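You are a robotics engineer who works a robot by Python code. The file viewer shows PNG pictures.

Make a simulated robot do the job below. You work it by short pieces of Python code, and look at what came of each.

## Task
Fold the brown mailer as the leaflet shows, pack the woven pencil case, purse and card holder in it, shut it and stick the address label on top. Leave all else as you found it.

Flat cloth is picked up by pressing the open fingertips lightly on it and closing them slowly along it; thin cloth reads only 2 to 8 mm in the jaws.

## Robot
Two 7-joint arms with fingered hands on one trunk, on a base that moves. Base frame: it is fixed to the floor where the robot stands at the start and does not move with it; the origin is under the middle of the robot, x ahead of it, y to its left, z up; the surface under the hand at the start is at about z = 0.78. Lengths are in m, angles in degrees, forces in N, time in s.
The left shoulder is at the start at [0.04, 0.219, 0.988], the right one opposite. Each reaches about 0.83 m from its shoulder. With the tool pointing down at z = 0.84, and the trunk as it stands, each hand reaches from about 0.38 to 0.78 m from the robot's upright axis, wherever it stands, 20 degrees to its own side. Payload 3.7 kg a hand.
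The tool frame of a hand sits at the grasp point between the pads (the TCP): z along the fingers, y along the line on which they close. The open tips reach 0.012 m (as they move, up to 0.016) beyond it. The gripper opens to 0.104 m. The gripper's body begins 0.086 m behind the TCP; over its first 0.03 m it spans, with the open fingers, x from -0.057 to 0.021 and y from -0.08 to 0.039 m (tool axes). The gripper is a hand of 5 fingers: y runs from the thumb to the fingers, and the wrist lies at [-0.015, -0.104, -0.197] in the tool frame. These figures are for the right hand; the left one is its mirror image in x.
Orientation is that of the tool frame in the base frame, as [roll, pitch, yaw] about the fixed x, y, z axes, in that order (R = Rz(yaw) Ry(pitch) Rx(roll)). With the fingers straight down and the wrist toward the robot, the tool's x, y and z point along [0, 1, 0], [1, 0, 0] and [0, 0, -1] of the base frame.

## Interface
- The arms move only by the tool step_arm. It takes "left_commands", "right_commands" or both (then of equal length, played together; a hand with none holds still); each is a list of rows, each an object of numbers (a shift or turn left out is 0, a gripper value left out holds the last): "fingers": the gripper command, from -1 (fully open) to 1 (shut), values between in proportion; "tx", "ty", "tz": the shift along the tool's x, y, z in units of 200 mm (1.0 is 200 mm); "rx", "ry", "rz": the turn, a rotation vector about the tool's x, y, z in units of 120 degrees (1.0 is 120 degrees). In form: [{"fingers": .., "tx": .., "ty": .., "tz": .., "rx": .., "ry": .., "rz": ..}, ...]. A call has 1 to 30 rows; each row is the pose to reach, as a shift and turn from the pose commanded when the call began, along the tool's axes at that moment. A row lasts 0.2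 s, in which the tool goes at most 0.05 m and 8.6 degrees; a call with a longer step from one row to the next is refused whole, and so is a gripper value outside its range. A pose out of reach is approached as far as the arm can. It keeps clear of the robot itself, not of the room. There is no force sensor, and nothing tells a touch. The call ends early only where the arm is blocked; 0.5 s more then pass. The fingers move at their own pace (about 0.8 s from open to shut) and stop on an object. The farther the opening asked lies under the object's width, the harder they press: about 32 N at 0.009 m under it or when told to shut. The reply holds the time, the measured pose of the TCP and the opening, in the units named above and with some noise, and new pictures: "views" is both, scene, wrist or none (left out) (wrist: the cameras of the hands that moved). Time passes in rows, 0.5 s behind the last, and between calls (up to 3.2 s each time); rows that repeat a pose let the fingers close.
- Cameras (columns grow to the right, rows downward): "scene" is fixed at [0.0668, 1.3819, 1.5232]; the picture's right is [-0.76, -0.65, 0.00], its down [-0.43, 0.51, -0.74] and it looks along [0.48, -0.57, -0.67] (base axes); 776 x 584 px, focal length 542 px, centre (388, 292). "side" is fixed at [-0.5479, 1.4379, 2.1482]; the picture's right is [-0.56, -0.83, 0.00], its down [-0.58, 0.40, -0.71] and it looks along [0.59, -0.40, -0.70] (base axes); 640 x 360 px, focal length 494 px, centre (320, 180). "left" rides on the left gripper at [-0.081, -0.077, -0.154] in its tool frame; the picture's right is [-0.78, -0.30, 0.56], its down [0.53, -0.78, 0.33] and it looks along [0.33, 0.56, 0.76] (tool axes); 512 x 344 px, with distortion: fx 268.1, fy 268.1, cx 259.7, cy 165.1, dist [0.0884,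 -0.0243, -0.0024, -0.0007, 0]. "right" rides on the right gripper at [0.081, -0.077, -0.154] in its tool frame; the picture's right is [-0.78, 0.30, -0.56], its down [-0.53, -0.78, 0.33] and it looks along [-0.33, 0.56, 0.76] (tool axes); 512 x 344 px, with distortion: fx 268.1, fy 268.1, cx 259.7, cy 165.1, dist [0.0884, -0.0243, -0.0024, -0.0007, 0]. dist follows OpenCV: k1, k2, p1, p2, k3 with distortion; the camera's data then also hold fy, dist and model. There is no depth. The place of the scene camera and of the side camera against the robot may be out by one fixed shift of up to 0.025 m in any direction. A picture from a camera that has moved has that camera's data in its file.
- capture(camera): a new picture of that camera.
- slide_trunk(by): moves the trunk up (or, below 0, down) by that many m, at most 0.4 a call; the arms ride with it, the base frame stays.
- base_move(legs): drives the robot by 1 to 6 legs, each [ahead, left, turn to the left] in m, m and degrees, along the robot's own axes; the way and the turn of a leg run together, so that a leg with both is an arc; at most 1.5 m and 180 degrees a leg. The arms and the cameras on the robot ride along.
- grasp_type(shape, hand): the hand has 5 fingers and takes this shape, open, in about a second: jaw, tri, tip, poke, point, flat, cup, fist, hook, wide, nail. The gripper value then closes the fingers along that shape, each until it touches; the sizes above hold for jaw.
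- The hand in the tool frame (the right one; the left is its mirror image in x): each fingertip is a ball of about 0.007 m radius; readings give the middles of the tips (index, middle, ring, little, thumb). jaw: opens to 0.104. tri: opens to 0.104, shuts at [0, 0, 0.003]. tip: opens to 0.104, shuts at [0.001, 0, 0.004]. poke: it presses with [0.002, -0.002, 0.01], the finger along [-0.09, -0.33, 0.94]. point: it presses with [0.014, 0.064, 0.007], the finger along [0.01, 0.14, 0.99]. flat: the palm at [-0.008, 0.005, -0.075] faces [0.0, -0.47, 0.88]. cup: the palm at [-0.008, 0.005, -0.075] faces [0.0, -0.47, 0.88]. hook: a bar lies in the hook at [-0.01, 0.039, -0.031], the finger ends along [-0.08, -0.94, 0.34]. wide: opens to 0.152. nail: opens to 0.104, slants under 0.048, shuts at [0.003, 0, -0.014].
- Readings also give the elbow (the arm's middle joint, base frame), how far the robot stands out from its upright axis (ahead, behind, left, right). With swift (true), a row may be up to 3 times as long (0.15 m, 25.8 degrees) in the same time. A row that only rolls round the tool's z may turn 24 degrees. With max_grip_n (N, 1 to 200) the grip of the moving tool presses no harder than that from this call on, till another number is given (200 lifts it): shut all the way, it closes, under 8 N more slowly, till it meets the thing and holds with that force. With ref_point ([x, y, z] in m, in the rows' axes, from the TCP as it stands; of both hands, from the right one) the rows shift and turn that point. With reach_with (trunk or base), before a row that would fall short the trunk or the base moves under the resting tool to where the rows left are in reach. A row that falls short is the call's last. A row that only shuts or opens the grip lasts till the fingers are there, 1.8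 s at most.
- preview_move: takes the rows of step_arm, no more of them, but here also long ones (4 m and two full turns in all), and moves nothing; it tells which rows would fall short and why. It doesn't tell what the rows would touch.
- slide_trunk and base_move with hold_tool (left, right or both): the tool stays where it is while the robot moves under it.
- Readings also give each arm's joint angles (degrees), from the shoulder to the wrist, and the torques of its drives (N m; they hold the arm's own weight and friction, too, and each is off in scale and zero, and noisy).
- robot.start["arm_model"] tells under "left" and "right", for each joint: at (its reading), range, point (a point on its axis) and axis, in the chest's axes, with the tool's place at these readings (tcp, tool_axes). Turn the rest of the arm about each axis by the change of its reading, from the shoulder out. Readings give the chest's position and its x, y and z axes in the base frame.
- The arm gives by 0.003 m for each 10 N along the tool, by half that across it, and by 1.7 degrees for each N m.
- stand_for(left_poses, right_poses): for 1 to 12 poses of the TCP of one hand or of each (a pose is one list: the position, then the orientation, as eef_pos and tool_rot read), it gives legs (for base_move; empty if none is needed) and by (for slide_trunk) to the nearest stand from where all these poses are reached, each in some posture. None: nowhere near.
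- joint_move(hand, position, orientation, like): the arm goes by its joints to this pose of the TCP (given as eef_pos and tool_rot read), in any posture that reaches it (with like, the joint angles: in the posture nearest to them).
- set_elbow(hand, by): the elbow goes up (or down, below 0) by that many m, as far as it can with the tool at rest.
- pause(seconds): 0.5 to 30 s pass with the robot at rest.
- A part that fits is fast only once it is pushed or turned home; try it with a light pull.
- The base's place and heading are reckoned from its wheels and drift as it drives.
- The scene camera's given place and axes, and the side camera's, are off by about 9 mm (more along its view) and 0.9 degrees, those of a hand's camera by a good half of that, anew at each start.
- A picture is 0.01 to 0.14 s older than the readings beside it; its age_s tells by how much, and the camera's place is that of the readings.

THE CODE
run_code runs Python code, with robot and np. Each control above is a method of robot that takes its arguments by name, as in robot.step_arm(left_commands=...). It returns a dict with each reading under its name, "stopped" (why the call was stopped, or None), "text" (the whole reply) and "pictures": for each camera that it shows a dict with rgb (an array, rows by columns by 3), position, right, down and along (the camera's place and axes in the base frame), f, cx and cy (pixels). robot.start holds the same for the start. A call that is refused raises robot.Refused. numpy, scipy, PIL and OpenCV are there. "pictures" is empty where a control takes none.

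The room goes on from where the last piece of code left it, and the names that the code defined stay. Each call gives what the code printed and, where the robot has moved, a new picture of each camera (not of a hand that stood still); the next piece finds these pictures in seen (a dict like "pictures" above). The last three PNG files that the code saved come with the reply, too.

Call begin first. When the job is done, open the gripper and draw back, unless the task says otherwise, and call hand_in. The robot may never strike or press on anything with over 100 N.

Request:
begin()

```text
The code runs in /workdir/runs/start0.
t: 0.0
left_eef_pos: [0.3677, 0.3876, 0.9871]
left_tool_rot: [180.0, -0.1, 90.0]
left_grip_width: 0.1036
left_shape: jaw
left_fingertips: [[-0.0058, 0.0586, 0.0032], [0.0117, 0.0585, 0.0047], [0.0277, 0.0607, 0.0003], [0.0435, 0.0575, -0.0186], [0.0001, -0.0588, 0.002]]
left_joint angles: [11.5, 96.7, 26.4, 118.2, 95.6, -87.8, 31.0]
left_joint torques: [4.53, 9.1, 8.52, -1.99, -0.58, 0.7, -0.19]
left_elbow: [0.0474, 0.5323, 1.0387]
right_eef_pos: [0.4188, 0.0723, 1.0525]
right_tool_rot: [-180.0, 0.0, 90.1]
right_grip_width: 0.1036
right_shape: jaw
right_fingertips: [[0.0066, 0.0582, 0.003], [-0.0115, 0.0588, 0.0036], [-0.0281, 0.0584, 0.0], [-0.0434, 0.0573, -0.0192], [-0.0001, -0.059, 0.0022]]
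right_joint angles: [122.0, 4.5, -75.7, 87.5, -95.7, 103.6, -98.2]
right_joint torques: [12.93, 3.37, 5.22, -2.77, -0.82, -0.14, 0.03]
right_elbow: [0.3072, -0.2257, 1.1623]
trunk travel left (down, up): [-0.225, 0.246]
robot x, y, heading: [0.0028, 0.0022, 0.2]
stands out: [0.496, 0.428, 0.604, 0.283]
chest position: [-0.0003, 0.0029, 0.9879]
chest axes: [[1.0, 0.0, -0.0005], [0.0, 1.0, -0.0022], [0.0005, 0.0022, 1.0]]
at 0 s; pictures: scene, right, left, side
```

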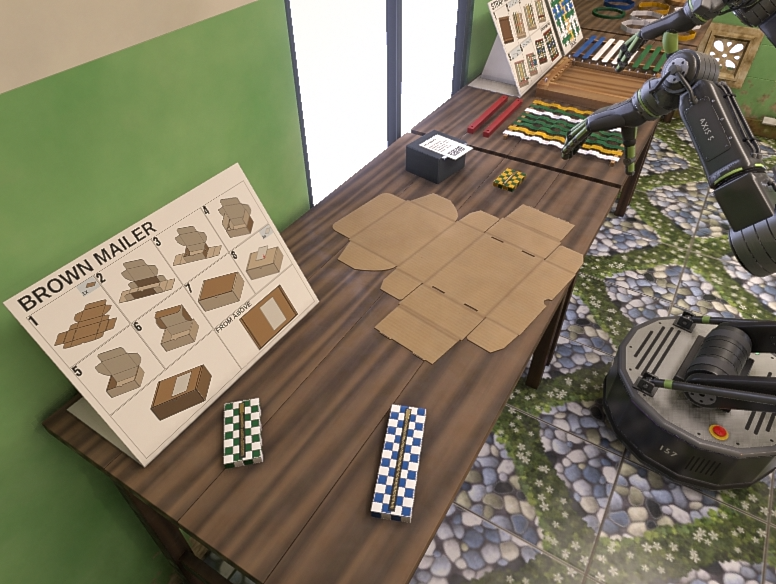

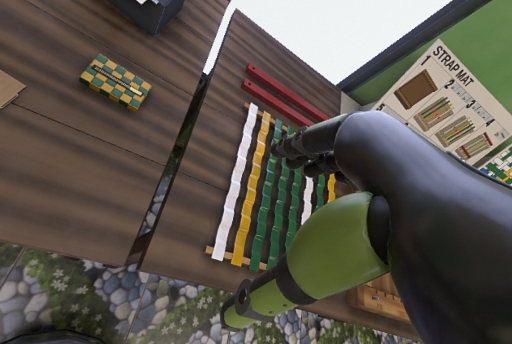

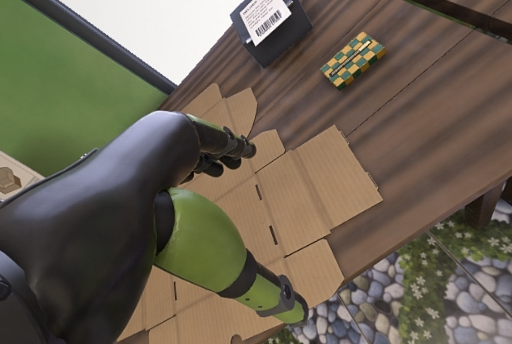

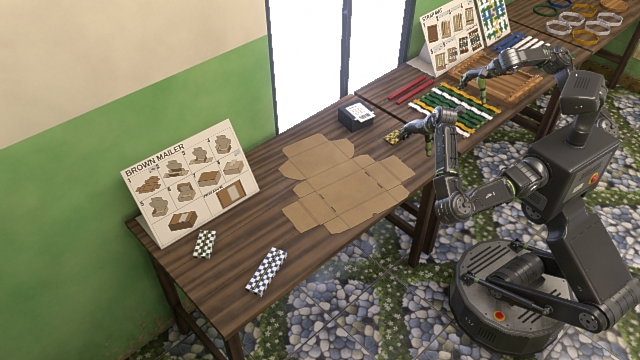

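```python
from PIL import Image
import cv2, json, time
print(robot.start.keys())
P=robot.start['pictures']
for k,v in P.items():
    print(k,{a:(np.round(b,4).tolist() if a!='rgb' and not isinstance(b,(str,dict)) else (b.shape if a=='rgb' else b)) for a,b in v.items()})
print(robot.start['arm_model'])
def crop(img,x0,y0,x1,y1,s,name):
    im=Image.fromarray(img[y0:y1,x0:x1]); im=im.resize((int((x1-x0)*s),int((y1-y0)*s)),Image.LANCZOS); im.save(name)
crop(P['scene']['rgb'],0,150,330,480,4,'a.png')
crop(P['scene']['rgb'],320,120,600,380,4,'b.png')
```

```text
dict_keys(['stopped', 'text', 't', 'left_eef_pos', 'left_tool_rot', 'left_grip_width', 'left_shape', 'left_fingertips', 'left_joint angles', 'left_joint torques', 'left_elbow', 'right_eef_pos', 'right_tool_rot', 'right_grip_width', 'right_shape', 'right_fingertips', 'right_joint angles', 'right_joint torques', 'right_elbow', 'trunk travel left (down, up)', 'robot x, y, heading', 'stands out', 'chest position', 'chest axes', 'pictures', 'arm_model'])
scene {'position': [0.0668, 1.3819, 1.5232], 'right': [-0.7638, -0.6455, 0.0], 'down': [-0.4328, 0.512, -0.742], 'along': [0.4789, -0.5667, -0.6704], 'f': 542.3, 'cx': 388.0, 'cy': 292.0, 'age_s': 0.141, 'rgb': (584, 776, 3)}
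right {'position': [0.3431, 0.1542, 1.2074], 'right': [0.2968, -0.7755, 0.5574], 'down': [-0.7767, -0.5355, -0.3315], 'along': [0.5556, -0.3345, -0.7612], 'f': 268.1, 'cx': 259.7, 'cy': 165.1, 'fy': 268.1, 'dist': [0.0884, -0.0243, -0.0024, -0.0007, 0.0], 'model': 'radial', 'age_s': 0.119, 'rgb': (344, 512, 3)}
left {'position': [0.2894, 0.3054, 1.1411], 'right': [-0.2954, -0.7769, -0.556], 'down': [-0.7775, 0.5336, -0.3328], 'along': [0.5552, 0.334, -0.7616], 'f': 268.1, 'cx': 259.7, 'cy': 165.1, 'fy': 268.1, 'dist': [0.0884, -0.0243, -0.0024, -0.0007, 0.0], 'model': 'radial', 'age_s': 0.129, 'rgb': (344, 512, 3)}
side {'position': [-0.5479, 1.4379, 2.1482], 'right': [-0.5635, -0.8261, 0.0], 'down': [-0.5806, 0.396, -0.7114], 'along': [0.5877, -0.4009, -0.7028], 'f': 494.5, 'cx': 320.0, 'cy': 180.0, 'age_s': 0.118, 'rgb': (360, 640, 3)}
{'left': {'at': [11.46, 96.73, 26.44, 118.22, 95.64, -87.82, 31.03], 'range': [[-66.0, 170.0], [-23.0, 147.0], [-147.0, 147.0], [2.0, 144.0], [-164.0, 164.0], [-115.0, 115.0], [-172.0, 172.0]], 'point': [[0.0395, 0.1484, 0.0009], [0.0395, 0.217, 0.0011], [0.0373, 0.3114, 0.0122], [0.0479, 0.5308, 0.0505], [0.1212, 0.4994, 0.1036], [0.2619, 0.3965, 0.1999], [0.295, 0.3967, 0.156]], 'axis': [[0.0, -1.0, -0.0022], [0.98, -0.0004, 0.1991], [0.0233, -0.9928, -0.1171], [0.6134, 0.1067, -0.7825], [-0.7066, 0.5166, -0.4835], [-0.4112, -0.8559, -0.3135], [-0.6022, -0.0031, 0.7983]], 'slides': [False, False, False, False, False, False, False], 'tcp': [0.3664, 0.3823, 0.0026], 'tool_axes': [[-0.0004, 1.0, 0.0036], [1.0, 0.0004, 0.0005], [0.0005, 0.0036, -1.0]]}, 'right': {'at': [122.04, 4.46, -75.7, 87.48, -95.7, 103.56, -98.22], 'range': [[-66.0, 170.0], [-23.0, 147.0], [-147.0, 147.0], [2.0, 144.0], [-164.0, 164.0], [-115.0, 115.0], [-172.0, 172.0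]], 'point': [[0.0395, -0.1528, 0.0003], [0.0395, -0.2213, 0.0001], [0.1199, -0.2288, 0.0505], [0.3062, -0.227, 0.173], [0.3203, -0.1394, 0.2091], [0.3143, 0.052, 0.2637], [0.3474, 0.0521, 0.2198]], 'axis': [[0.0, -1.0, -0.0022], [0.531, 0.0019, -0.8474], [0.8448, -0.0789, 0.5292], [-0.5308, -0.248, 0.8104], [-0.0301, 0.9611, 0.2744], [-0.7901, 0.1453, -0.5955], [0.6023, 0.0028, -0.7983]], 'slides': [False, False, False, False, False, False, False], 'tcp': [0.4189, 0.0677, 0.0666], 'tool_axes': [[0.0002, 1.0, 0.0037], [1.0, -0.0002, 0.0006], [0.0006, 0.0037, -1.0]]}}
at 0 s; pictures: a.png, b.png
```

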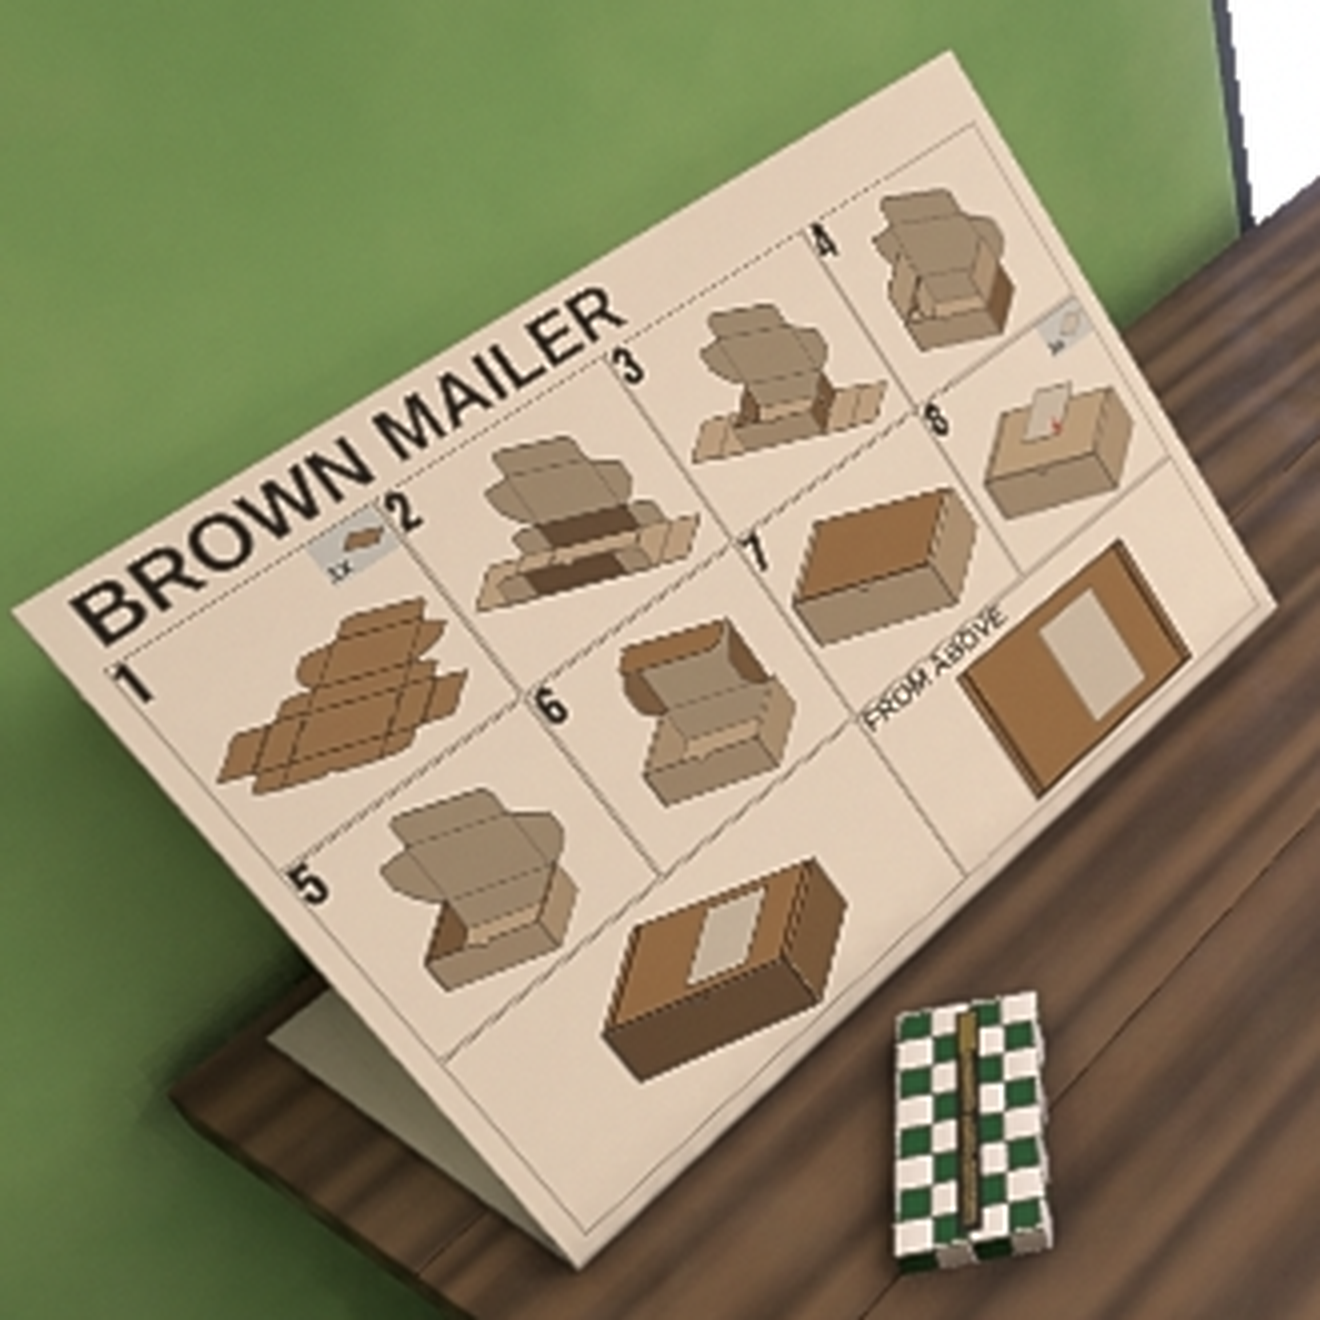

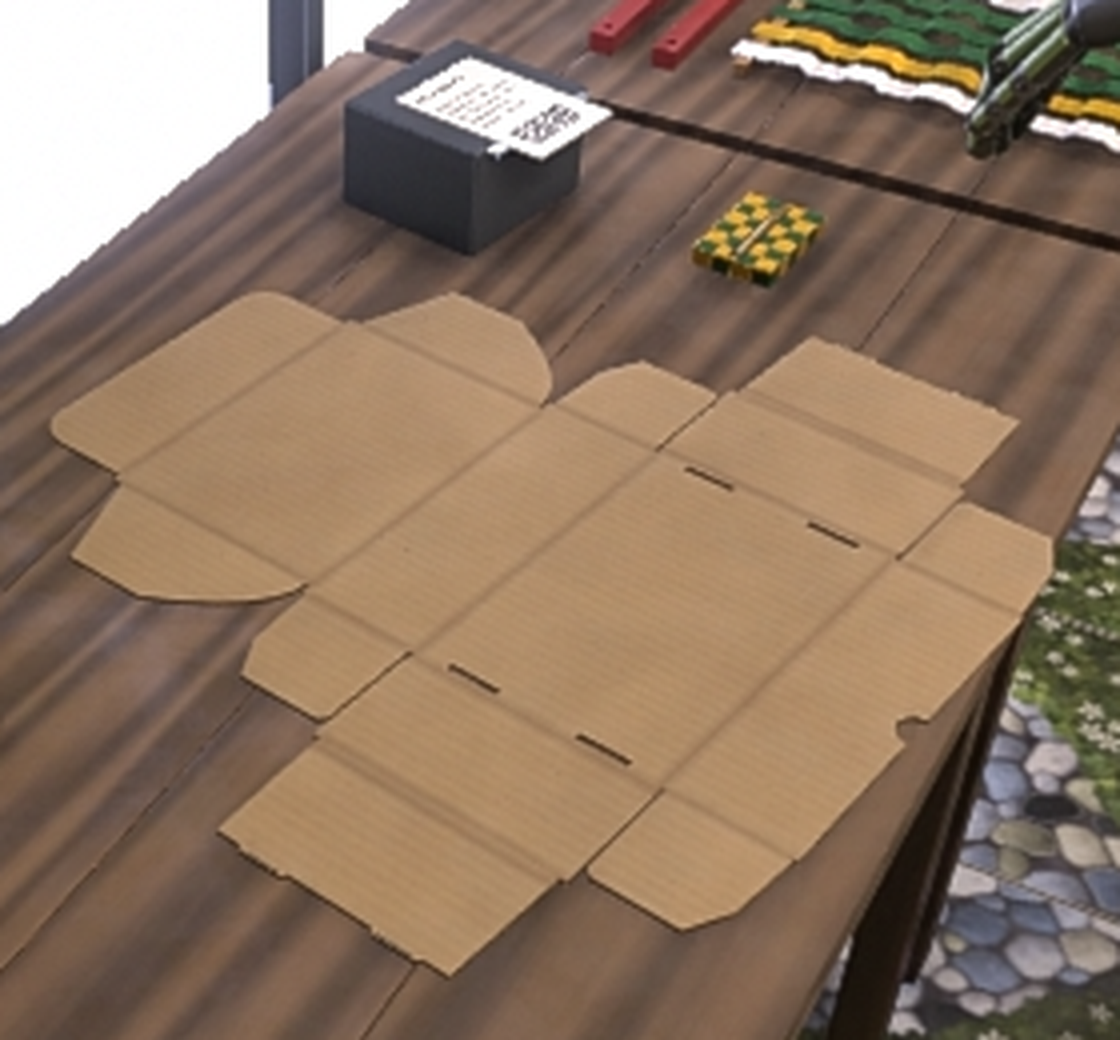

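```python
from scipy.spatial.transform import Rotation as Rot
def proj(c,X):
    X=np.asarray(X,float); d=X-np.array(c['position'])
    x=d@np.array(c['right']); y=d@np.array(c['down']); z=d@np.array(c['along'])
    z=np.where(z<1e-3,1e-3,z)
    x=x/z;y=y/z
    if 'dist' in c and c['dist'] is not None:
        k1,k2,p1,p2,k3=c['dist']; r2=x*x+y*y
        bad=r2>2.0
        f=1+k1*r2+k2*r2*r2+k3*r2**3
        xd=x*f+2*p1*x*y+p2*(r2+2*x*x); yd=y*f+p1*(r2+2*y*y)+2*p2*x*y
        x=np.where(bad,1e3,xd);y=np.where(bad,1e3,yd)
    return np.stack([c['f']*x+c['cx'],c.get('fy',c['f'])*y+c['cy']],-1)
def ray(c,u,v):
    x=(u-c['cx'])/c['f'];y=(v-c['cy'])/c.get('fy',c['f'])
    if 'dist' in c and c['dist'] is not None:
        K=np.array([[c['f'],0,c['cx']],[0,c.get('fy',c['f']),c['cy']],[0,0,1.]])
        p=cv2.undistortPointsIter(np.array([[[u,v]]],float),K,np.array(c['dist'],float),None,None,(cv2.TERM_CRITERIA_COUNT|cv2.TERM_CRITERIA_EPS,50,1e-9))[0,0]; x,y=p
    d=x*np.array(c['right'])+y*np.array(c['down'])+np.array(c['along'])
    return np.array(c['position']),d/np.linalg.norm(d)
def hit(c,u,v,z):
    o,d=ray(c,u,v); return o+d*(z-o[2])/d[2]
def tri(obs):
    A=np.zeros((3,3));b=np.zeros(3);rs=[]
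    for c,u,v in obs:
        o,d=ray(c,u,v);M=np.eye(3)-np.outer(d,d);A+=M;b+=M@o;rs.append((o,M))
    X=np.linalg.solve(A,b); return X,[float(np.linalg.norm(M@(X-o))) for o,M in rs]
def topview(c,x0,x1,y0,y1,z,res=0.001,grid=0.05,name=None):
    # up = +x, left = +y
    xs=np.arange(x1,x0,-res); ys=np.arange(y1,y0,-res)
    X,Y=np.meshgrid(xs,ys,indexing='ij')
    uv=proj(c,np.stack([X,Y,np.full_like(X,z)],-1)).astype(np.float32)
    im=cv2.remap(c['rgb'],uv[...,0],uv[...,1],cv2.INTER_CUBIC)
    if grid:
        ov=im.copy()
        for gx in np.arange(np.ceil(x0/grid)*grid,x1,grid):
            r=int(round((x1-gx)/res)); cv2.line(ov,(0,r),(im.shape[1],r),(0,255,255),1)
        for gy in np.arange(np.ceil(y0/grid)*grid,y1,grid):
            q=int(round((y1-gy)/res)); cv2.line(ov,(q,0),(q,im.shape[0]),(0,255,255),1)
        im=cv2.addWeighted(im,0.75,ov,0.25,0)
        for gx in np.arange(np.ceil(x0/grid)*grid,x1,grid):
            r=int(round((x1-gx)/res)); cv2.putText(im,'%.2f'%gx,(0,r-2),0,0.4,(255,255,0),1)
        for gy in np.arange(np.ceil(y0/grid)*grid,y1,grid):
            q=int(round((y1-gy)/res)); cv2.putText(im,'%.2f'%gy,(q+1,10),0,0.4,(255,255,0),1)
    if name: Image.fromarray(im).save(name)
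    return im
P0=P
topview(P['scene'],0.2,1.0,0.1,1.4,0.78,name='a.png')
topview(P['left'],0.2,1.0,0.1,1.1,0.78,name='b.png')
topview(P['side'],0.2,1.0,0.1,1.4,0.78,name='c.png');
```

```text
at 0 s; pictures: a.png, b.png, c.png
```

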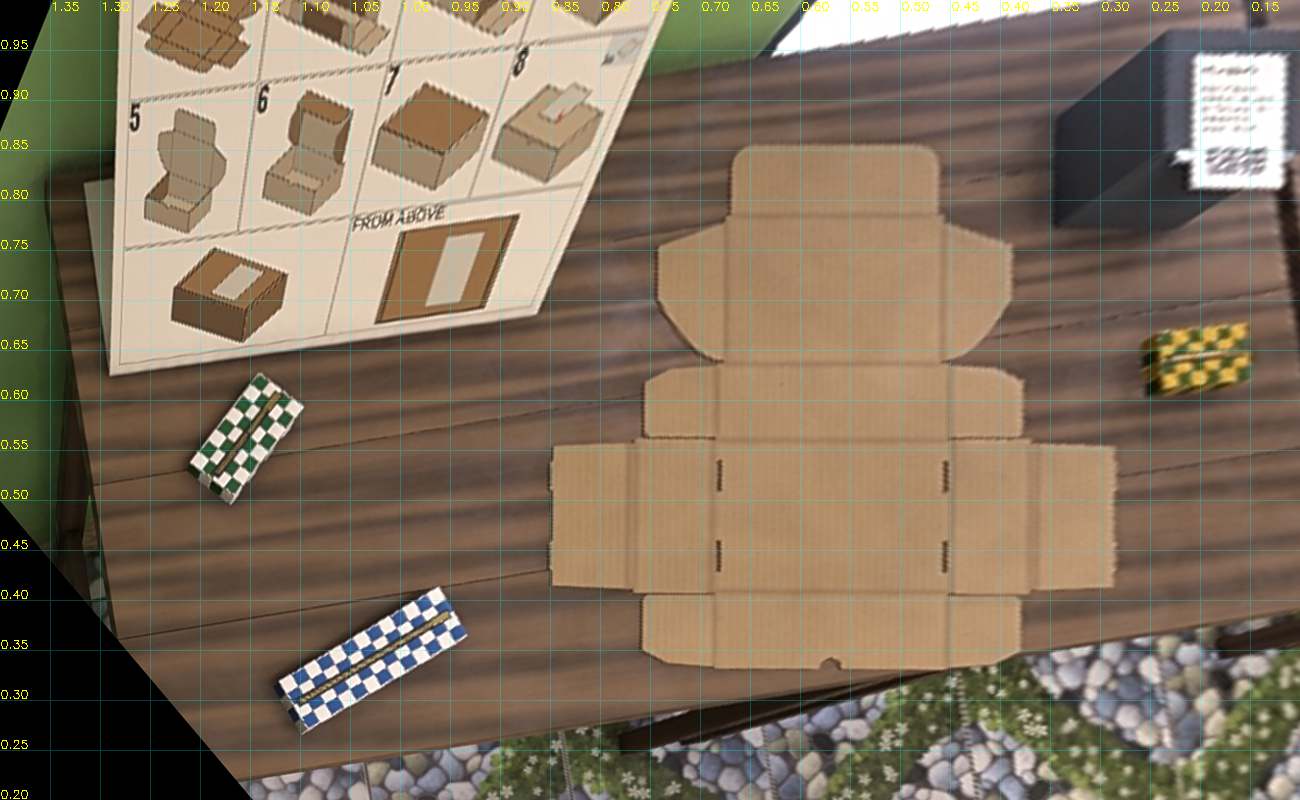

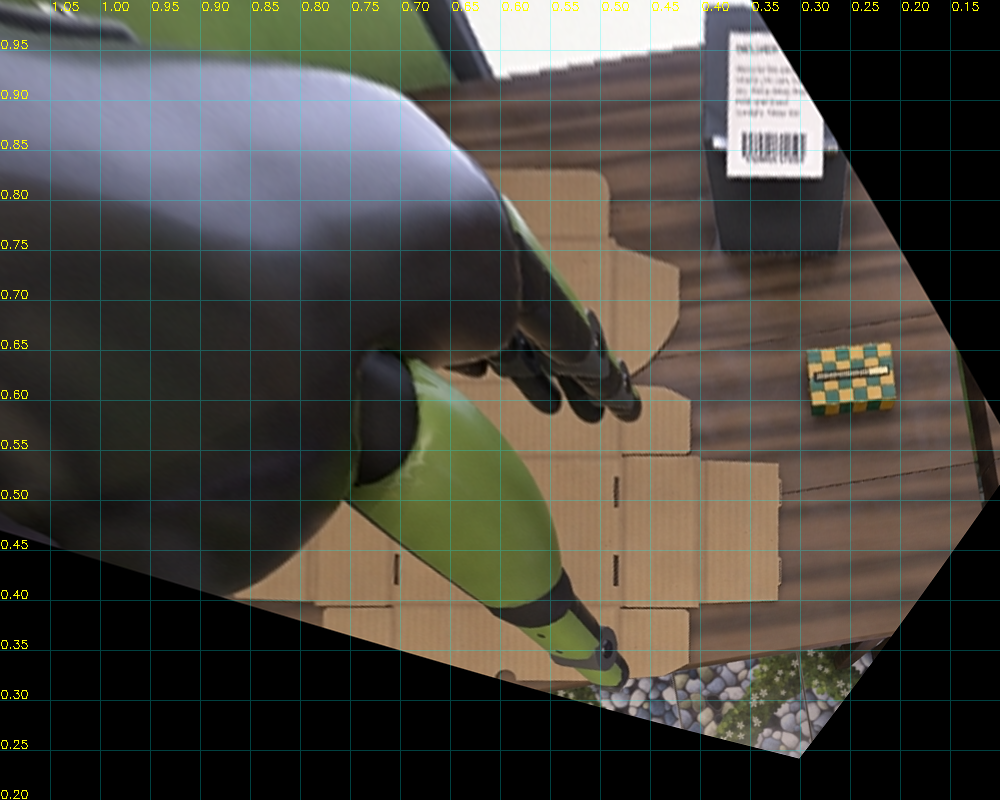

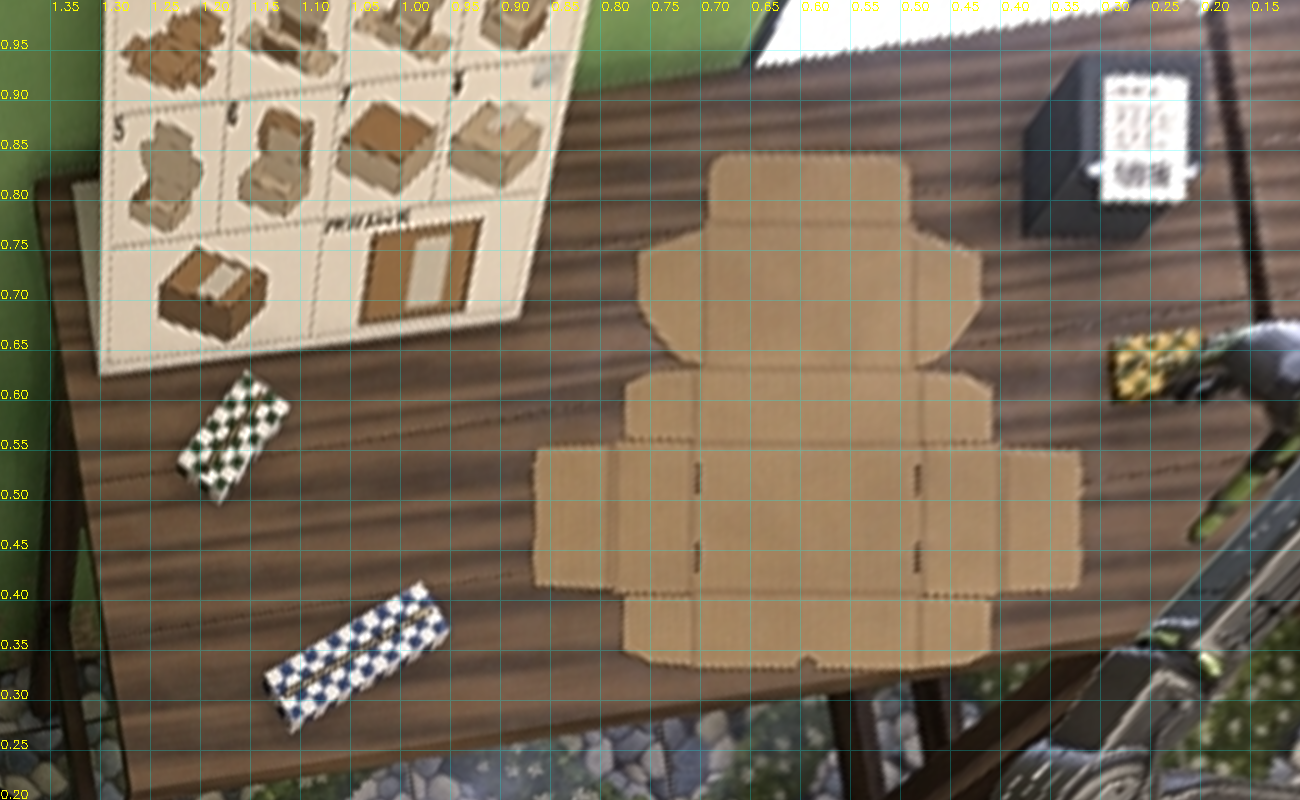

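```python
r=robot.base_move(legs=[[-0.07,0,0],[0,0.6,0]])
print(r['text'])
```

```text
t: 4.5
left_eef_pos: [0.3002, 0.9781, 0.9888]
left_tool_rot: [-180.0, -0.1, 89.6]
left_grip_width: 0.1037
left_shape: jaw
left_fingertips: [[-0.0058, 0.0586, 0.0032], [0.0117, 0.0585, 0.0047], [0.0277, 0.0607, 0.0003], [0.0435, 0.0575, -0.0186], [0.0001, -0.0588, 0.002]]
left_joint angles: [11.4, 96.9, 26.5, 118.3, 95.8, -87.7, 31.1]
left_joint torques: [4.79, 8.85, 8.23, -2.38, -0.69, 0.61, -0.24]
left_elbow: [-0.016, 1.1286, 1.0357]
right_eef_pos: [0.3512, 0.6632, 1.0538]
right_tool_rot: [-179.9, 0.1, 89.6]
right_grip_width: 0.1037
right_shape: jaw
right_fingertips: [[0.0066, 0.0582, 0.003], [-0.0115, 0.0588, 0.0036], [-0.0281, 0.0584, 0.0], [-0.0434, 0.0573, -0.0192], [-0.0001, -0.059, 0.0022]]
right_joint angles: [122.0, 4.5, -75.7, 87.5, -95.7, 103.6, -98.3]
right_joint torques: [13.45, 2.48, 4.94, -2.91, -0.87, -0.2, 0.0]
right_elbow: [0.2355, 0.3718, 1.1619]
trunk travel left (down, up): [-0.225, 0.246]
robot x, y, heading: [-0.0689, 0.597, -0.5]
stands out: [0.496, 0.428, 0.603, 0.285]
chest position: [-0.0682, 0.5975, 0.9884]
chest axes: [[1.0, -0.0073, -0.0004], [0.0073, 1.0, -0.0011], [0.0005, 0.0011, 1.0]]
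at 4 s; pictures: scene, right, left, side
```

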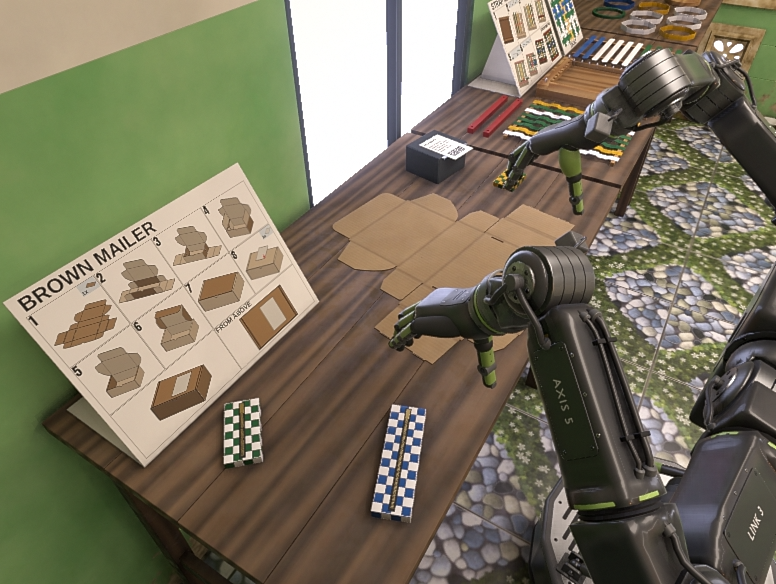

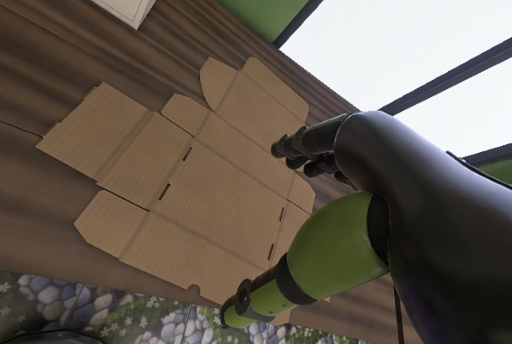

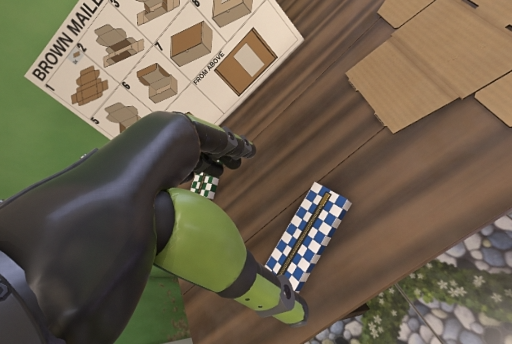

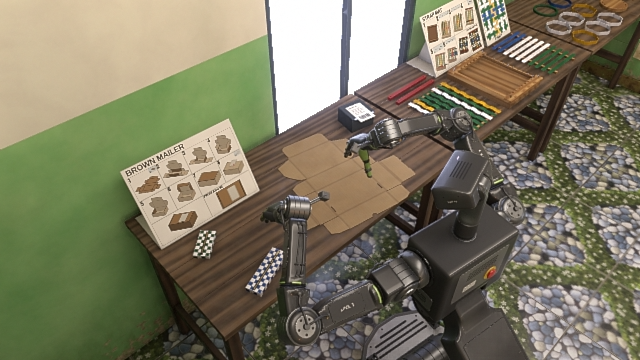

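```python
np.set_printoptions(precision=4,suppress=True,linewidth=160)
def RR(rpy): return Rot.from_euler('xyz',rpy,degrees=True).as_matrix()
def rpy(R): return Rot.from_matrix(R).as_euler('xyz',degrees=True)
def Rv(axis,deg):
    a=np.array({'x':[1,0,0],'y':[0,1,0],'z':[0,0,1]}[axis] if isinstance(axis,str) else axis,float)
    return Rot.from_rotvec(a/np.linalg.norm(a)*np.radians(deg)).as_matrix()
R0=np.array([[0,1,0],[1,0,0],[0,0,-1.]]).T
rs=[robot.pause(seconds=0.5) for i in range(8)]
for k in ['left_eef_pos','left_tool_rot','right_eef_pos','right_tool_rot','left_joint angles','left_joint torques','right_joint torques','robot x, y, heading','chest position']:
    a=np.array([r[k] for r in rs],float)
    if 'rot' in k: a[:,0]=a[:,0]%360
    print(k,a.mean(0),a.std(0))
print([m for m in dir(robot) if not m.startswith('_')])
c=robot.capture(camera='right'); print(c['text']); print(c.keys())
```

```text
left_eef_pos [0.3009 0.98   0.9869] [0.     0.0001 0.0001]
left_tool_rot [179.9125   0.      89.6   ] [0.0331 0.     0.    ]
right_eef_pos [0.3513 0.6642 1.0531] [0.     0.0001 0.    ]
right_tool_rot [180.    0.2  89.6] [0. 0. 0.]
left_joint angles [ 11.5  96.7  26.4 118.2  95.7 -87.8  31. ] [0. 0. 0. 0. 0. 0. 0.]
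left_joint torques [ 4.45    9.1775  8.4175 -2.     -0.5938  0.705  -0.19  ] [0.0742 0.0738 0.0734 0.096  0.0234 0.0132 0.0173]
right_joint torques [12.8662  3.2425  5.2212 -2.7312 -0.8075 -0.1425  0.03  ] [0.0424 0.1534 0.0509 0.0631 0.0097 0.0066 0.0071]
robot x, y, heading [-0.0689  0.5971 -0.5   ] [0. 0. 0.]
chest position [-0.0681  0.5977  0.9868] [0.     0.0001 0.    ]
['Refused', 'start']
taken
dict_keys(['stopped', 'text', 'taken', 'pictures'])
at 9 s; pictures: scene, side
```

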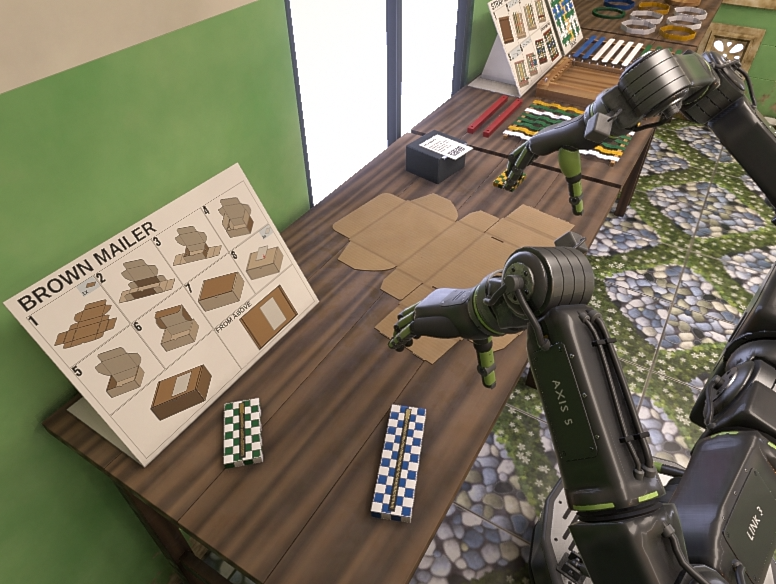

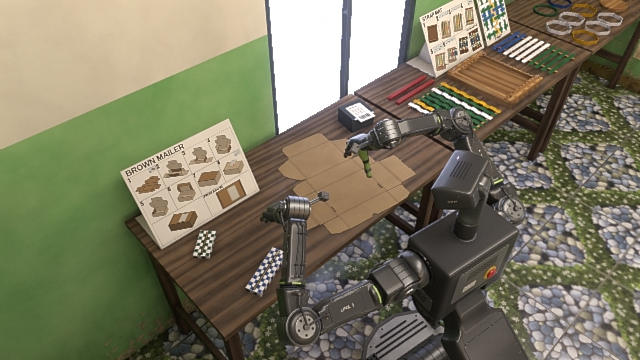

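```python
from scipy.spatial.transform import Slerp
import pickle
S={'last':rs[-1]}
cmd={}; grip={'left':-1.0,'right':-1.0}
def meas(h,r=None):
    r=r or S['last']; return np.array(r[h+'_eef_pos'],float),RR(r[h+'_tool_rot'])
def sync(hs=('left','right'),wait=True):
    if wait: S['last']=robot.pause(seconds=0.5)
    for h in ([hs] if isinstance(hs,str) else hs): cmd[h]=meas(h)
sync()
def row(h,p,R,f=None,base=None):
    p0,Rb=base or cmd[h]
    t=Rb.T@(np.asarray(p)-p0)/0.2; w=Rot.from_matrix(Rb.T@R).as_rotvec(degrees=True)/120
    d=dict(tx=float(t[0]),ty=float(t[1]),tz=float(t[2]),rx=float(w[0]),ry=float(w[1]),rz=float(w[2]))
    if f is not None: d['fingers']=float(np.clip(f,-1,1))
    return d
def ang(Ra,Rb): return np.degrees(np.linalg.norm(Rot.from_matrix(Ra.T@Rb).as_rotvec()))
def interp(h,wps,v=0.03,w=7.0,start=None):
    p,R=start or cmd[h]; f=grip[h]; out=[]
    for wp in wps:
        q=p if wp[0] is None else np.asarray(wp[0],float); Q=R if len(wp)<2 or wp[1] is None else wp[1]; g=f if len(wp)<3 or wp[2] is None else wp[2]
        n=max(1,int(np.ceil(max(np.linalg.norm(q-p)/v,ang(R,Q)/w)-1e-6)))
        rv=Rot.from_matrix(R.T@Q).as_rotvec()
        for i in range(1,n+1):
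            s=i/n; out.append((p+(q-p)*s,R@Rot.from_rotvec(rv*s).as_matrix(),f+(g-f)*s))
        p,R,f=q,Q,g
    return out
def play(L=None,R=None,views='none',quiet=False,**kw):
    seqs={h:list(s) for h,s in (('left',L),('right',R)) if s}
    n=max(len(s) for s in seqs.values())
    for s in seqs.values(): s+= [s[-1]]*(n-len(s))
    i=0
    while i<n:
        j=min(n,i+30)
        for h,s in seqs.items():
            for k in range(i,j):
                if ang(cmd[h][1],s[k][1])>115 or np.linalg.norm(s[k][0]-cmd[h][0])>0.9: j=max(i+1,k);break
        a={h+'_commands':[row(h,*s[k]) for k in range(i,j)] for h,s in seqs.items()}
        if views!='none' and j==n: a['views']=views
        r=robot.step_arm(**a,**kw); S['last']=r
        for h,s in seqs.items(): cmd[h]=(s[j-1][0].copy(),s[j-1][1].copy()); grip[h]=s[j-1][2]
        if r['stopped']:
            print('STOPPED',r['stopped']); print(r['text'][:600]); 
            sync(list(seqs.keys())); S['stop']=True
            raise RuntimeError('stopped')
        i=j
    if not quiet:
        for h in seqs: st(h)
    return r
def st(h):
    p,R=meas(h); r=S['last']
    print(h,'pos',p,'rot',np.round(rpy(R),1),'err mm',np.round((p-cmd[h][0])*1000,1),'deg %.1f'%ang(R,cmd[h][1]),'w',r[h+'_grip_width'],'q',np.round(r[h+'_joint angles']).astype(int).tolist())
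def mv(h,*wps,v=0.03,w=7.0,**kw):
    s=interp(h,wps,v,w)
    return play(**{('L' if h=='left' else 'R'):s},**kw)
def mv2(lw,rw,v=0.03,w=7.0,**kw):
    return play(L=interp('left',lw,v,w),R=interp('right',rw,v,w),**kw)
def prev(h,*wps):
    rows=[row(h,np.asarray(wp[0],float),wp[1]) for wp in wps]
    r=robot.preview_move(**{h+'_commands':rows}); return r['text']
SH=[]
def shot(cam):
    c=robot.capture(camera=cam)['pictures'][cam]; c=dict(c); c['cam']=cam
    if cam in('left','right'): c['tool']=meas(cam)
    SH.append(c); c['i']=len(SH)-1
    return c
def save(c,name,s=2,box=None):
    img=c['rgb'] if isinstance(c,dict) else c
    if box is None: box=(0,0,img.shape[1],img.shape[0])
    crop(img,*box,s,name)
AM=robot.start['arm_model']
def fk(h,q,full=False):
    m=AM[h]; T=np.eye(4); pts=[];axs=[]
    for i in range(7):
        a=np.array(m['axis'][i]);a/=np.linalg.norm(a); p=np.array(m['point'][i])
        pts.append(T[:3,:3]@p+T[:3,3]); axs.append(T[:3,:3]@a)
        Ri=Rot.from_rotvec(a*np.radians(q[i]-m['at'][i])).as_matrix(); Ti=np.eye(4);Ti[:3,:3]=Ri;Ti[:3,3]=p-Ri@p
        T=T@Ti
    p=T[:3,:3]@np.array(m['tcp'])+T[:3,3]; R=T[:3,:3]@np.array(m['tool_axes']).T
    C=np.array(S['last']['chest axes']).T; c0=np.array(S['last']['chest position'])
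    if full: return C@p+c0,C@R,np.array(pts)@C.T+c0,np.array(axs)@C.T
    return C@p+c0,C@R
for h in('left','right'):
    p,R=fk(h,S['last'][h+'_joint angles']); print(p-meas(h)[0],ang(R,meas(h)[1]))
print(prev('right',([0.40,0.35,1.0],R0)))
print(prev('left',([0.40,0.80,1.0],R0)))
```

```text
[ 0.0001 -0.0027  0.0014] 0.11635342939332129
[-0.     -0.0014  0.0003] 0.22047368178411647
every row is in reach
right fingertips at the last pose, as now bent (base frame): [[0.457, 0.356, 0.997], [0.458, 0.339, 0.996], [0.458, 0.322, 0.999], [0.456, 0.307, 1.018], [0.34, 0.35, 0.998]]
every row is in reach
left fingertips at the last pose, as now bent (base frame): [[0.458, 0.793, 0.998], [0.459, 0.81, 0.997], [0.46, 0.827, 1.001], [0.457, 0.842, 1.02], [0.341, 0.799, 1.0]]
at 9 s; pictures: scene, side
```

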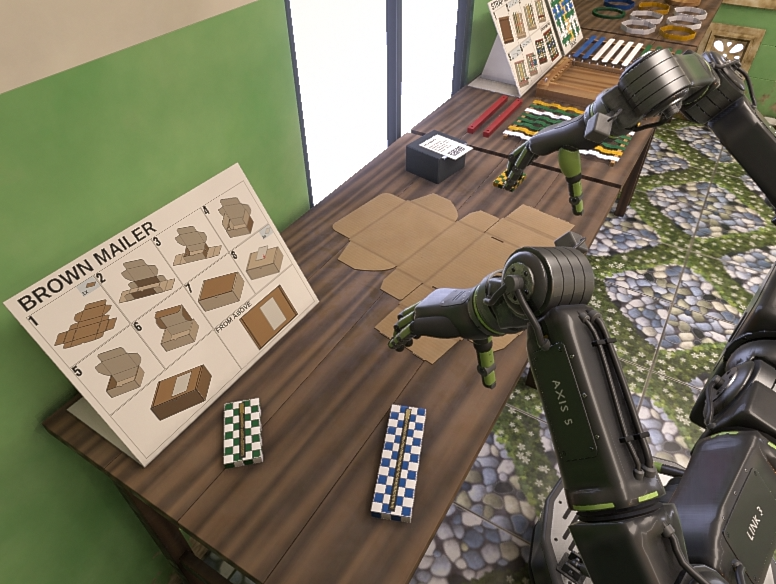

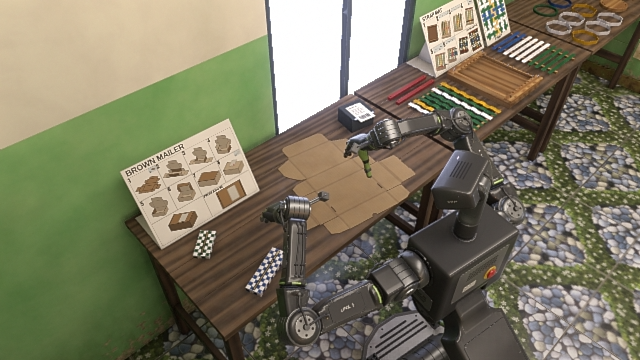

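```python
ids=[]
ids.append(shot('right')['i'])
for p,R in [([0.36,0.50,1.05],R0),([0.40,0.42,0.98],Rv('z',25)@R0),([0.45,0.50,1.05],Rv('y',15)@R0),([0.36,0.36,0.97],Rv('z',-15)@R0),([0.52,0.40,1.0],Rv('z',45)@R0)]:
    mv('right',(p,R),v=0.04); sync('right'); ids.append(shot('right')['i'])
def sheet(ids,name,cols=3,s=1.0):
    ims=[SH[i]['rgb'].copy() for i in ids]
    for im,i in zip(ims,ids): cv2.putText(im,str(i),(5,20),0,0.6,(255,0,0),2)
    while len(ims)%cols: ims.append(np.zeros_like(ims[0]))
    im=np.vstack([np.hstack(ims[k:k+cols]) for k in range(0,len(ims),cols)])
    Image.fromarray(im).resize((int(im.shape[1]*s),int(im.shape[0]*s)),Image.LANCZOS).save(name)
sheet(ids,'a.png')
```

```text
right pos [0.3589 0.4996 1.0487] rot [180.   -0.2  90.2] err mm [-1.1 -0.4 -1.3] deg 0.3 w 0.1037 q [124, 34, -80, 106, -90, 99, -108]
right pos [0.4014 0.4186 0.981 ] rot [179.9   0.1 114.8] err mm [ 1.4 -1.4  1. ] deg 0.2 w 0.1037 q [110, 53, -79, 108, -89, 81, -147]
right pos [0.4489 0.5021 1.0495] rot [-164.6    0.    90. ] err mm [-1.1  2.1 -0.5] deg 0.4 w 0.1037 q [120, 20, -84, 69, -86, 101, -131]
right pos [0.3602 0.3587 0.9699] rot [179.7  -0.3  75. ] err mm [ 0.2 -1.3 -0.1] deg 0.4 w 0.1037 q [119, 58, -86, 121, -98, 98, -105]
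right pos [0.4898 0.3926 0.9931] rot [-179.9    0.3  122.8] err mm [-30.2  -7.4  -6.9] deg 12.2 w 0.1037 q [102, 44, -70, 82, -90, 83, -172]
at 20 s; pictures: scene, right, side, a.png
```

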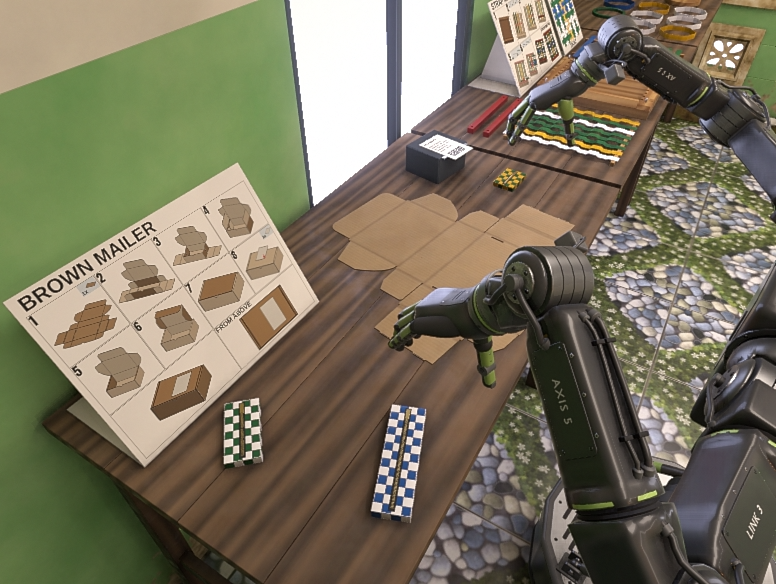

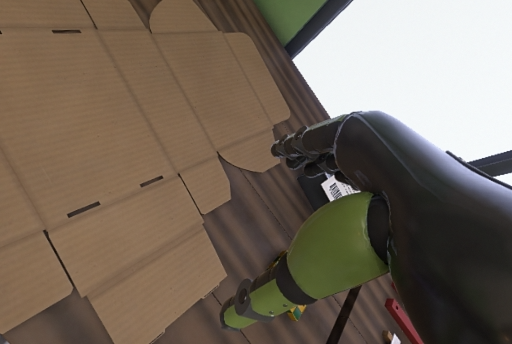

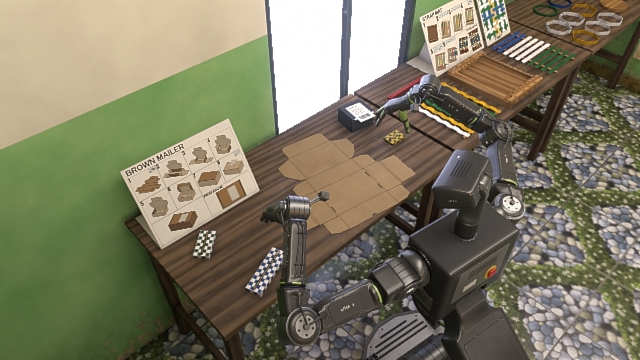

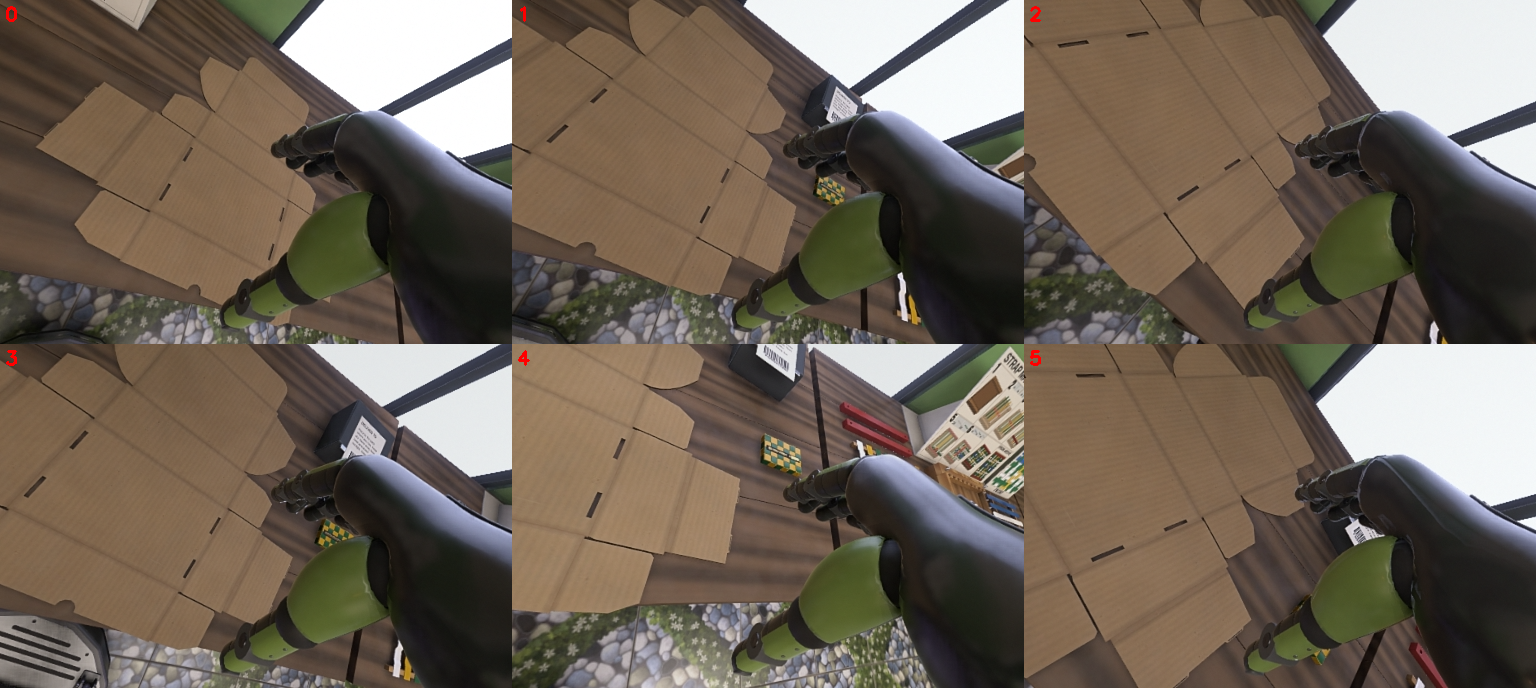

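```python
KEYS=set(S['last'].keys())
_play=play
def play(L=None,R=None,views='none',quiet=False,strict=True,**kw):
    seqs={h:list(s) for h,s in (('left',L),('right',R)) if s}
    n=max(len(s) for s in seqs.values())
    for s in seqs.values(): s+= [s[-1]]*(n-len(s))
    i=0
    while i<n:
        j=min(n,i+30)
        for h,s in seqs.items():
            for k in range(i,j):
                if ang(cmd[h][1],s[k][1])>115 or np.linalg.norm(s[k][0]-cmd[h][0])>0.9: j=max(i+1,k);break
        a={h+'_commands':[row(h,*s[k]) for k in range(i,j)] for h,s in seqs.items()}
        if views!='none' and j==n: a['views']=views
        r=robot.step_arm(**a,**kw); S['last']=r
        for h,s in seqs.items(): cmd[h]=(s[j-1][0].copy(),s[j-1][1].copy()); grip[h]=s[j-1][2]
        extra=[l for l in r['text'].split('\n') if l.split(':')[0] not in KEYS]
        ek={k:r[k] for k in r if k not in KEYS}
        if extra or ek: print('NOTE',extra,ek)
        short=any(('short' in l or 'reach' in l) for l in extra)
        if r['stopped'] or short:
            print('STOPPED',r['stopped'])
            for h in seqs: st(h)
            sync(list(seqs.keys()))
            if strict: raise RuntimeError('stopped')
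            return r
        i=j
    if not quiet:
        for h in seqs: st(h)
    return r
mv('right',([0.40,0.33,1.02],Rv('y',-20)@R0),v=0.04); sync('right'); shot('right')
mv('right',([0.33,0.25,1.02],R0),v=0.04); sync('right'); shot('right')
ids=[shot('left')['i']]
for p,R in [([0.36,0.72,1.05],R0),([0.40,0.80,0.98],Rv('z',-25)@R0),([0.45,0.72,1.05],Rv('y',15)@R0),([0.36,0.85,0.97],Rv('z',15)@R0),([0.50,0.80,1.0],Rv('z',-45)@R0),([0.40,0.85,1.02],Rv('y',-20)@R0),([0.40,0.70,1.02],Rv('x',20)@R0),([0.45,0.85,1.02],Rv('x',-20)@R0)]:
    mv('left',(p,R),v=0.04,strict=False); sync('left'); ids.append(shot('left')['i'])
sheet(ids,'a.png')
```

```text
NOTE ["right joints allow a turn about the tool's z of: [320.0, -30.0]"] {"right joints allow a turn about the tool's z of": [320.0, -30.0]}
right pos [0.3975 0.3285 1.0191] rot [160.1  -0.3  90. ] err mm [-2.5 -1.5 -0.9] deg 0.3 w 0.1037 q [104, 68, -66, 124, -112, 84, -126]
NOTE ["right joints allow a turn about the tool's z of: [120.0, -20.0]"] {"right joints allow a turn about the tool's z of": [120.0, -20.0]}
right pos [0.333  0.2514 1.0184] rot [179.9  -0.4  90. ] err mm [ 3.   1.4 -1.6] deg 0.4 w 0.1037 q [108, 74, -63, 113, -91, 100, -142]
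NOTE ["left joints allow a turn about the tool's z of: [110.0, -10.0]"] {"left joints allow a turn about the tool's z of": [110.0, -10.0]}
left pos [0.36   0.7171 1.0506] rot [-179.8    0.1   89.7] err mm [ 0.  -2.9  0.6] deg 0.4 w 0.1037 q [-26, 145, 63, 108, 108, -74, 65]
NOTE ["left joints allow a turn about the tool's z of: [110.0, -80.0]"] {"left joints allow a turn about the tool's z of": [110.0, -80.0]}
left pos [0.4012 0.8006 0.982 ] rot [179.9   0.2  64.8] err mm [1.2 0.6 2. ] deg 0.3 w 0.1037 q [-38, 125, 60, 108, 106, -62, 25]
NOTE ['left hand out of reach, approached as far as the arm can: row 5 (row 5: joint 2 at its end (1 is at the shoulder); short by 0.025 m and 6.0 degrees)', "left joints allow a turn about the tool's z of: [60.0, 0.0]"] {'left hand out of reach, approached as far as the arm can': 'row 5 (row 5: joint 2 at its end (1 is at the shoulder); short by 0.025 m and 6.0 degrees)', "left joints allow a turn about the tool's z of": [60.0, 0.0]}
STOPPED None
left pos [0.4395 0.7372 1.0358] rot [-168.1    0.7   85.2] err mm [-10.5  17.2 -14.2] deg 5.7 w 0.1037 q [-57, 147, 90, 82, 97, -93, 46]
NOTE ["left joints allow a turn about the tool's z of: [170.0, -80.0]"] {"left joints allow a turn about the tool's z of": [170.0, -80.0]}
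left pos [0.3601 0.8494 0.9697] rot [179.3   0.4 105. ] err mm [ 0.1 -0.6 -0.3] deg 0.8 w 0.1037 q [-45, 119, 75, 122, 85, -89, 74]
NOTE ["left joints allow a turn about the tool's z of: [30.0, -70.0]"] {"left joints allow a turn about the tool's z of": [30.0, -70.0]}
left pos [0.4996 0.7992 0.9975] rot [-179.9   -0.1   44.7] err mm [-0.4 -0.8 -2.5] deg 0.3 w 0.1037 q [-56, 138, 74, 74, 121, -68, -15]
NOTE ["left joints allow a turn about the tool's z of: [170.0, -100.0]"] {"left joints allow a turn about the tool's z of": [170.0, -100.0]}
left pos [0.4006 0.8506 1.0213] rot [159.8   0.3  90.2] err mm [0.6 0.6 1.3] deg 0.4 w 0.1037 q [-31, 115, 62, 124, 75, -68, 62]
NOTE ['left hand out of reach, approached as far as the arm can: row 5 (row 5: joint 2 at its end (1 is at the shoulder); short by 0.033 m and 6.0 degrees)', "left joints allow a turn about the tool's z of: [90.0, 0.0]"] {'left hand out of reach, approached as far as the arm can': 'row 5 (row 5: joint 2 at its end (1 is at the shoulder); short by 0.033 m and 6.0 degrees)', "left joints allow a turn about the tool's z of": [90.0, 0.0]}
STOPPED None
left pos [0.3981 0.7333 1.0208] rot [175.6 -16.   90.8] err mm [-1.9 33.3  0.8] deg 5.8 w 0.1037 q [-50, 147, 85, 107, 82, -96, 64]
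NOTE ["left joints allow a turn about the tool's z of: [110.0, -80.0]"] {"left joints allow a turn about the tool's z of": [110.0, -80.0]}
left pos [0.4498 0.8515 1.0183] rot [180.   20.1  90.1] err mm [-0.2  1.5 -1.7] deg 0.1 w 0.1037 q [-50, 120, 76, 94, 104, -68, 43]
at 45 s; pictures: scene, right, left, side, a.png
```

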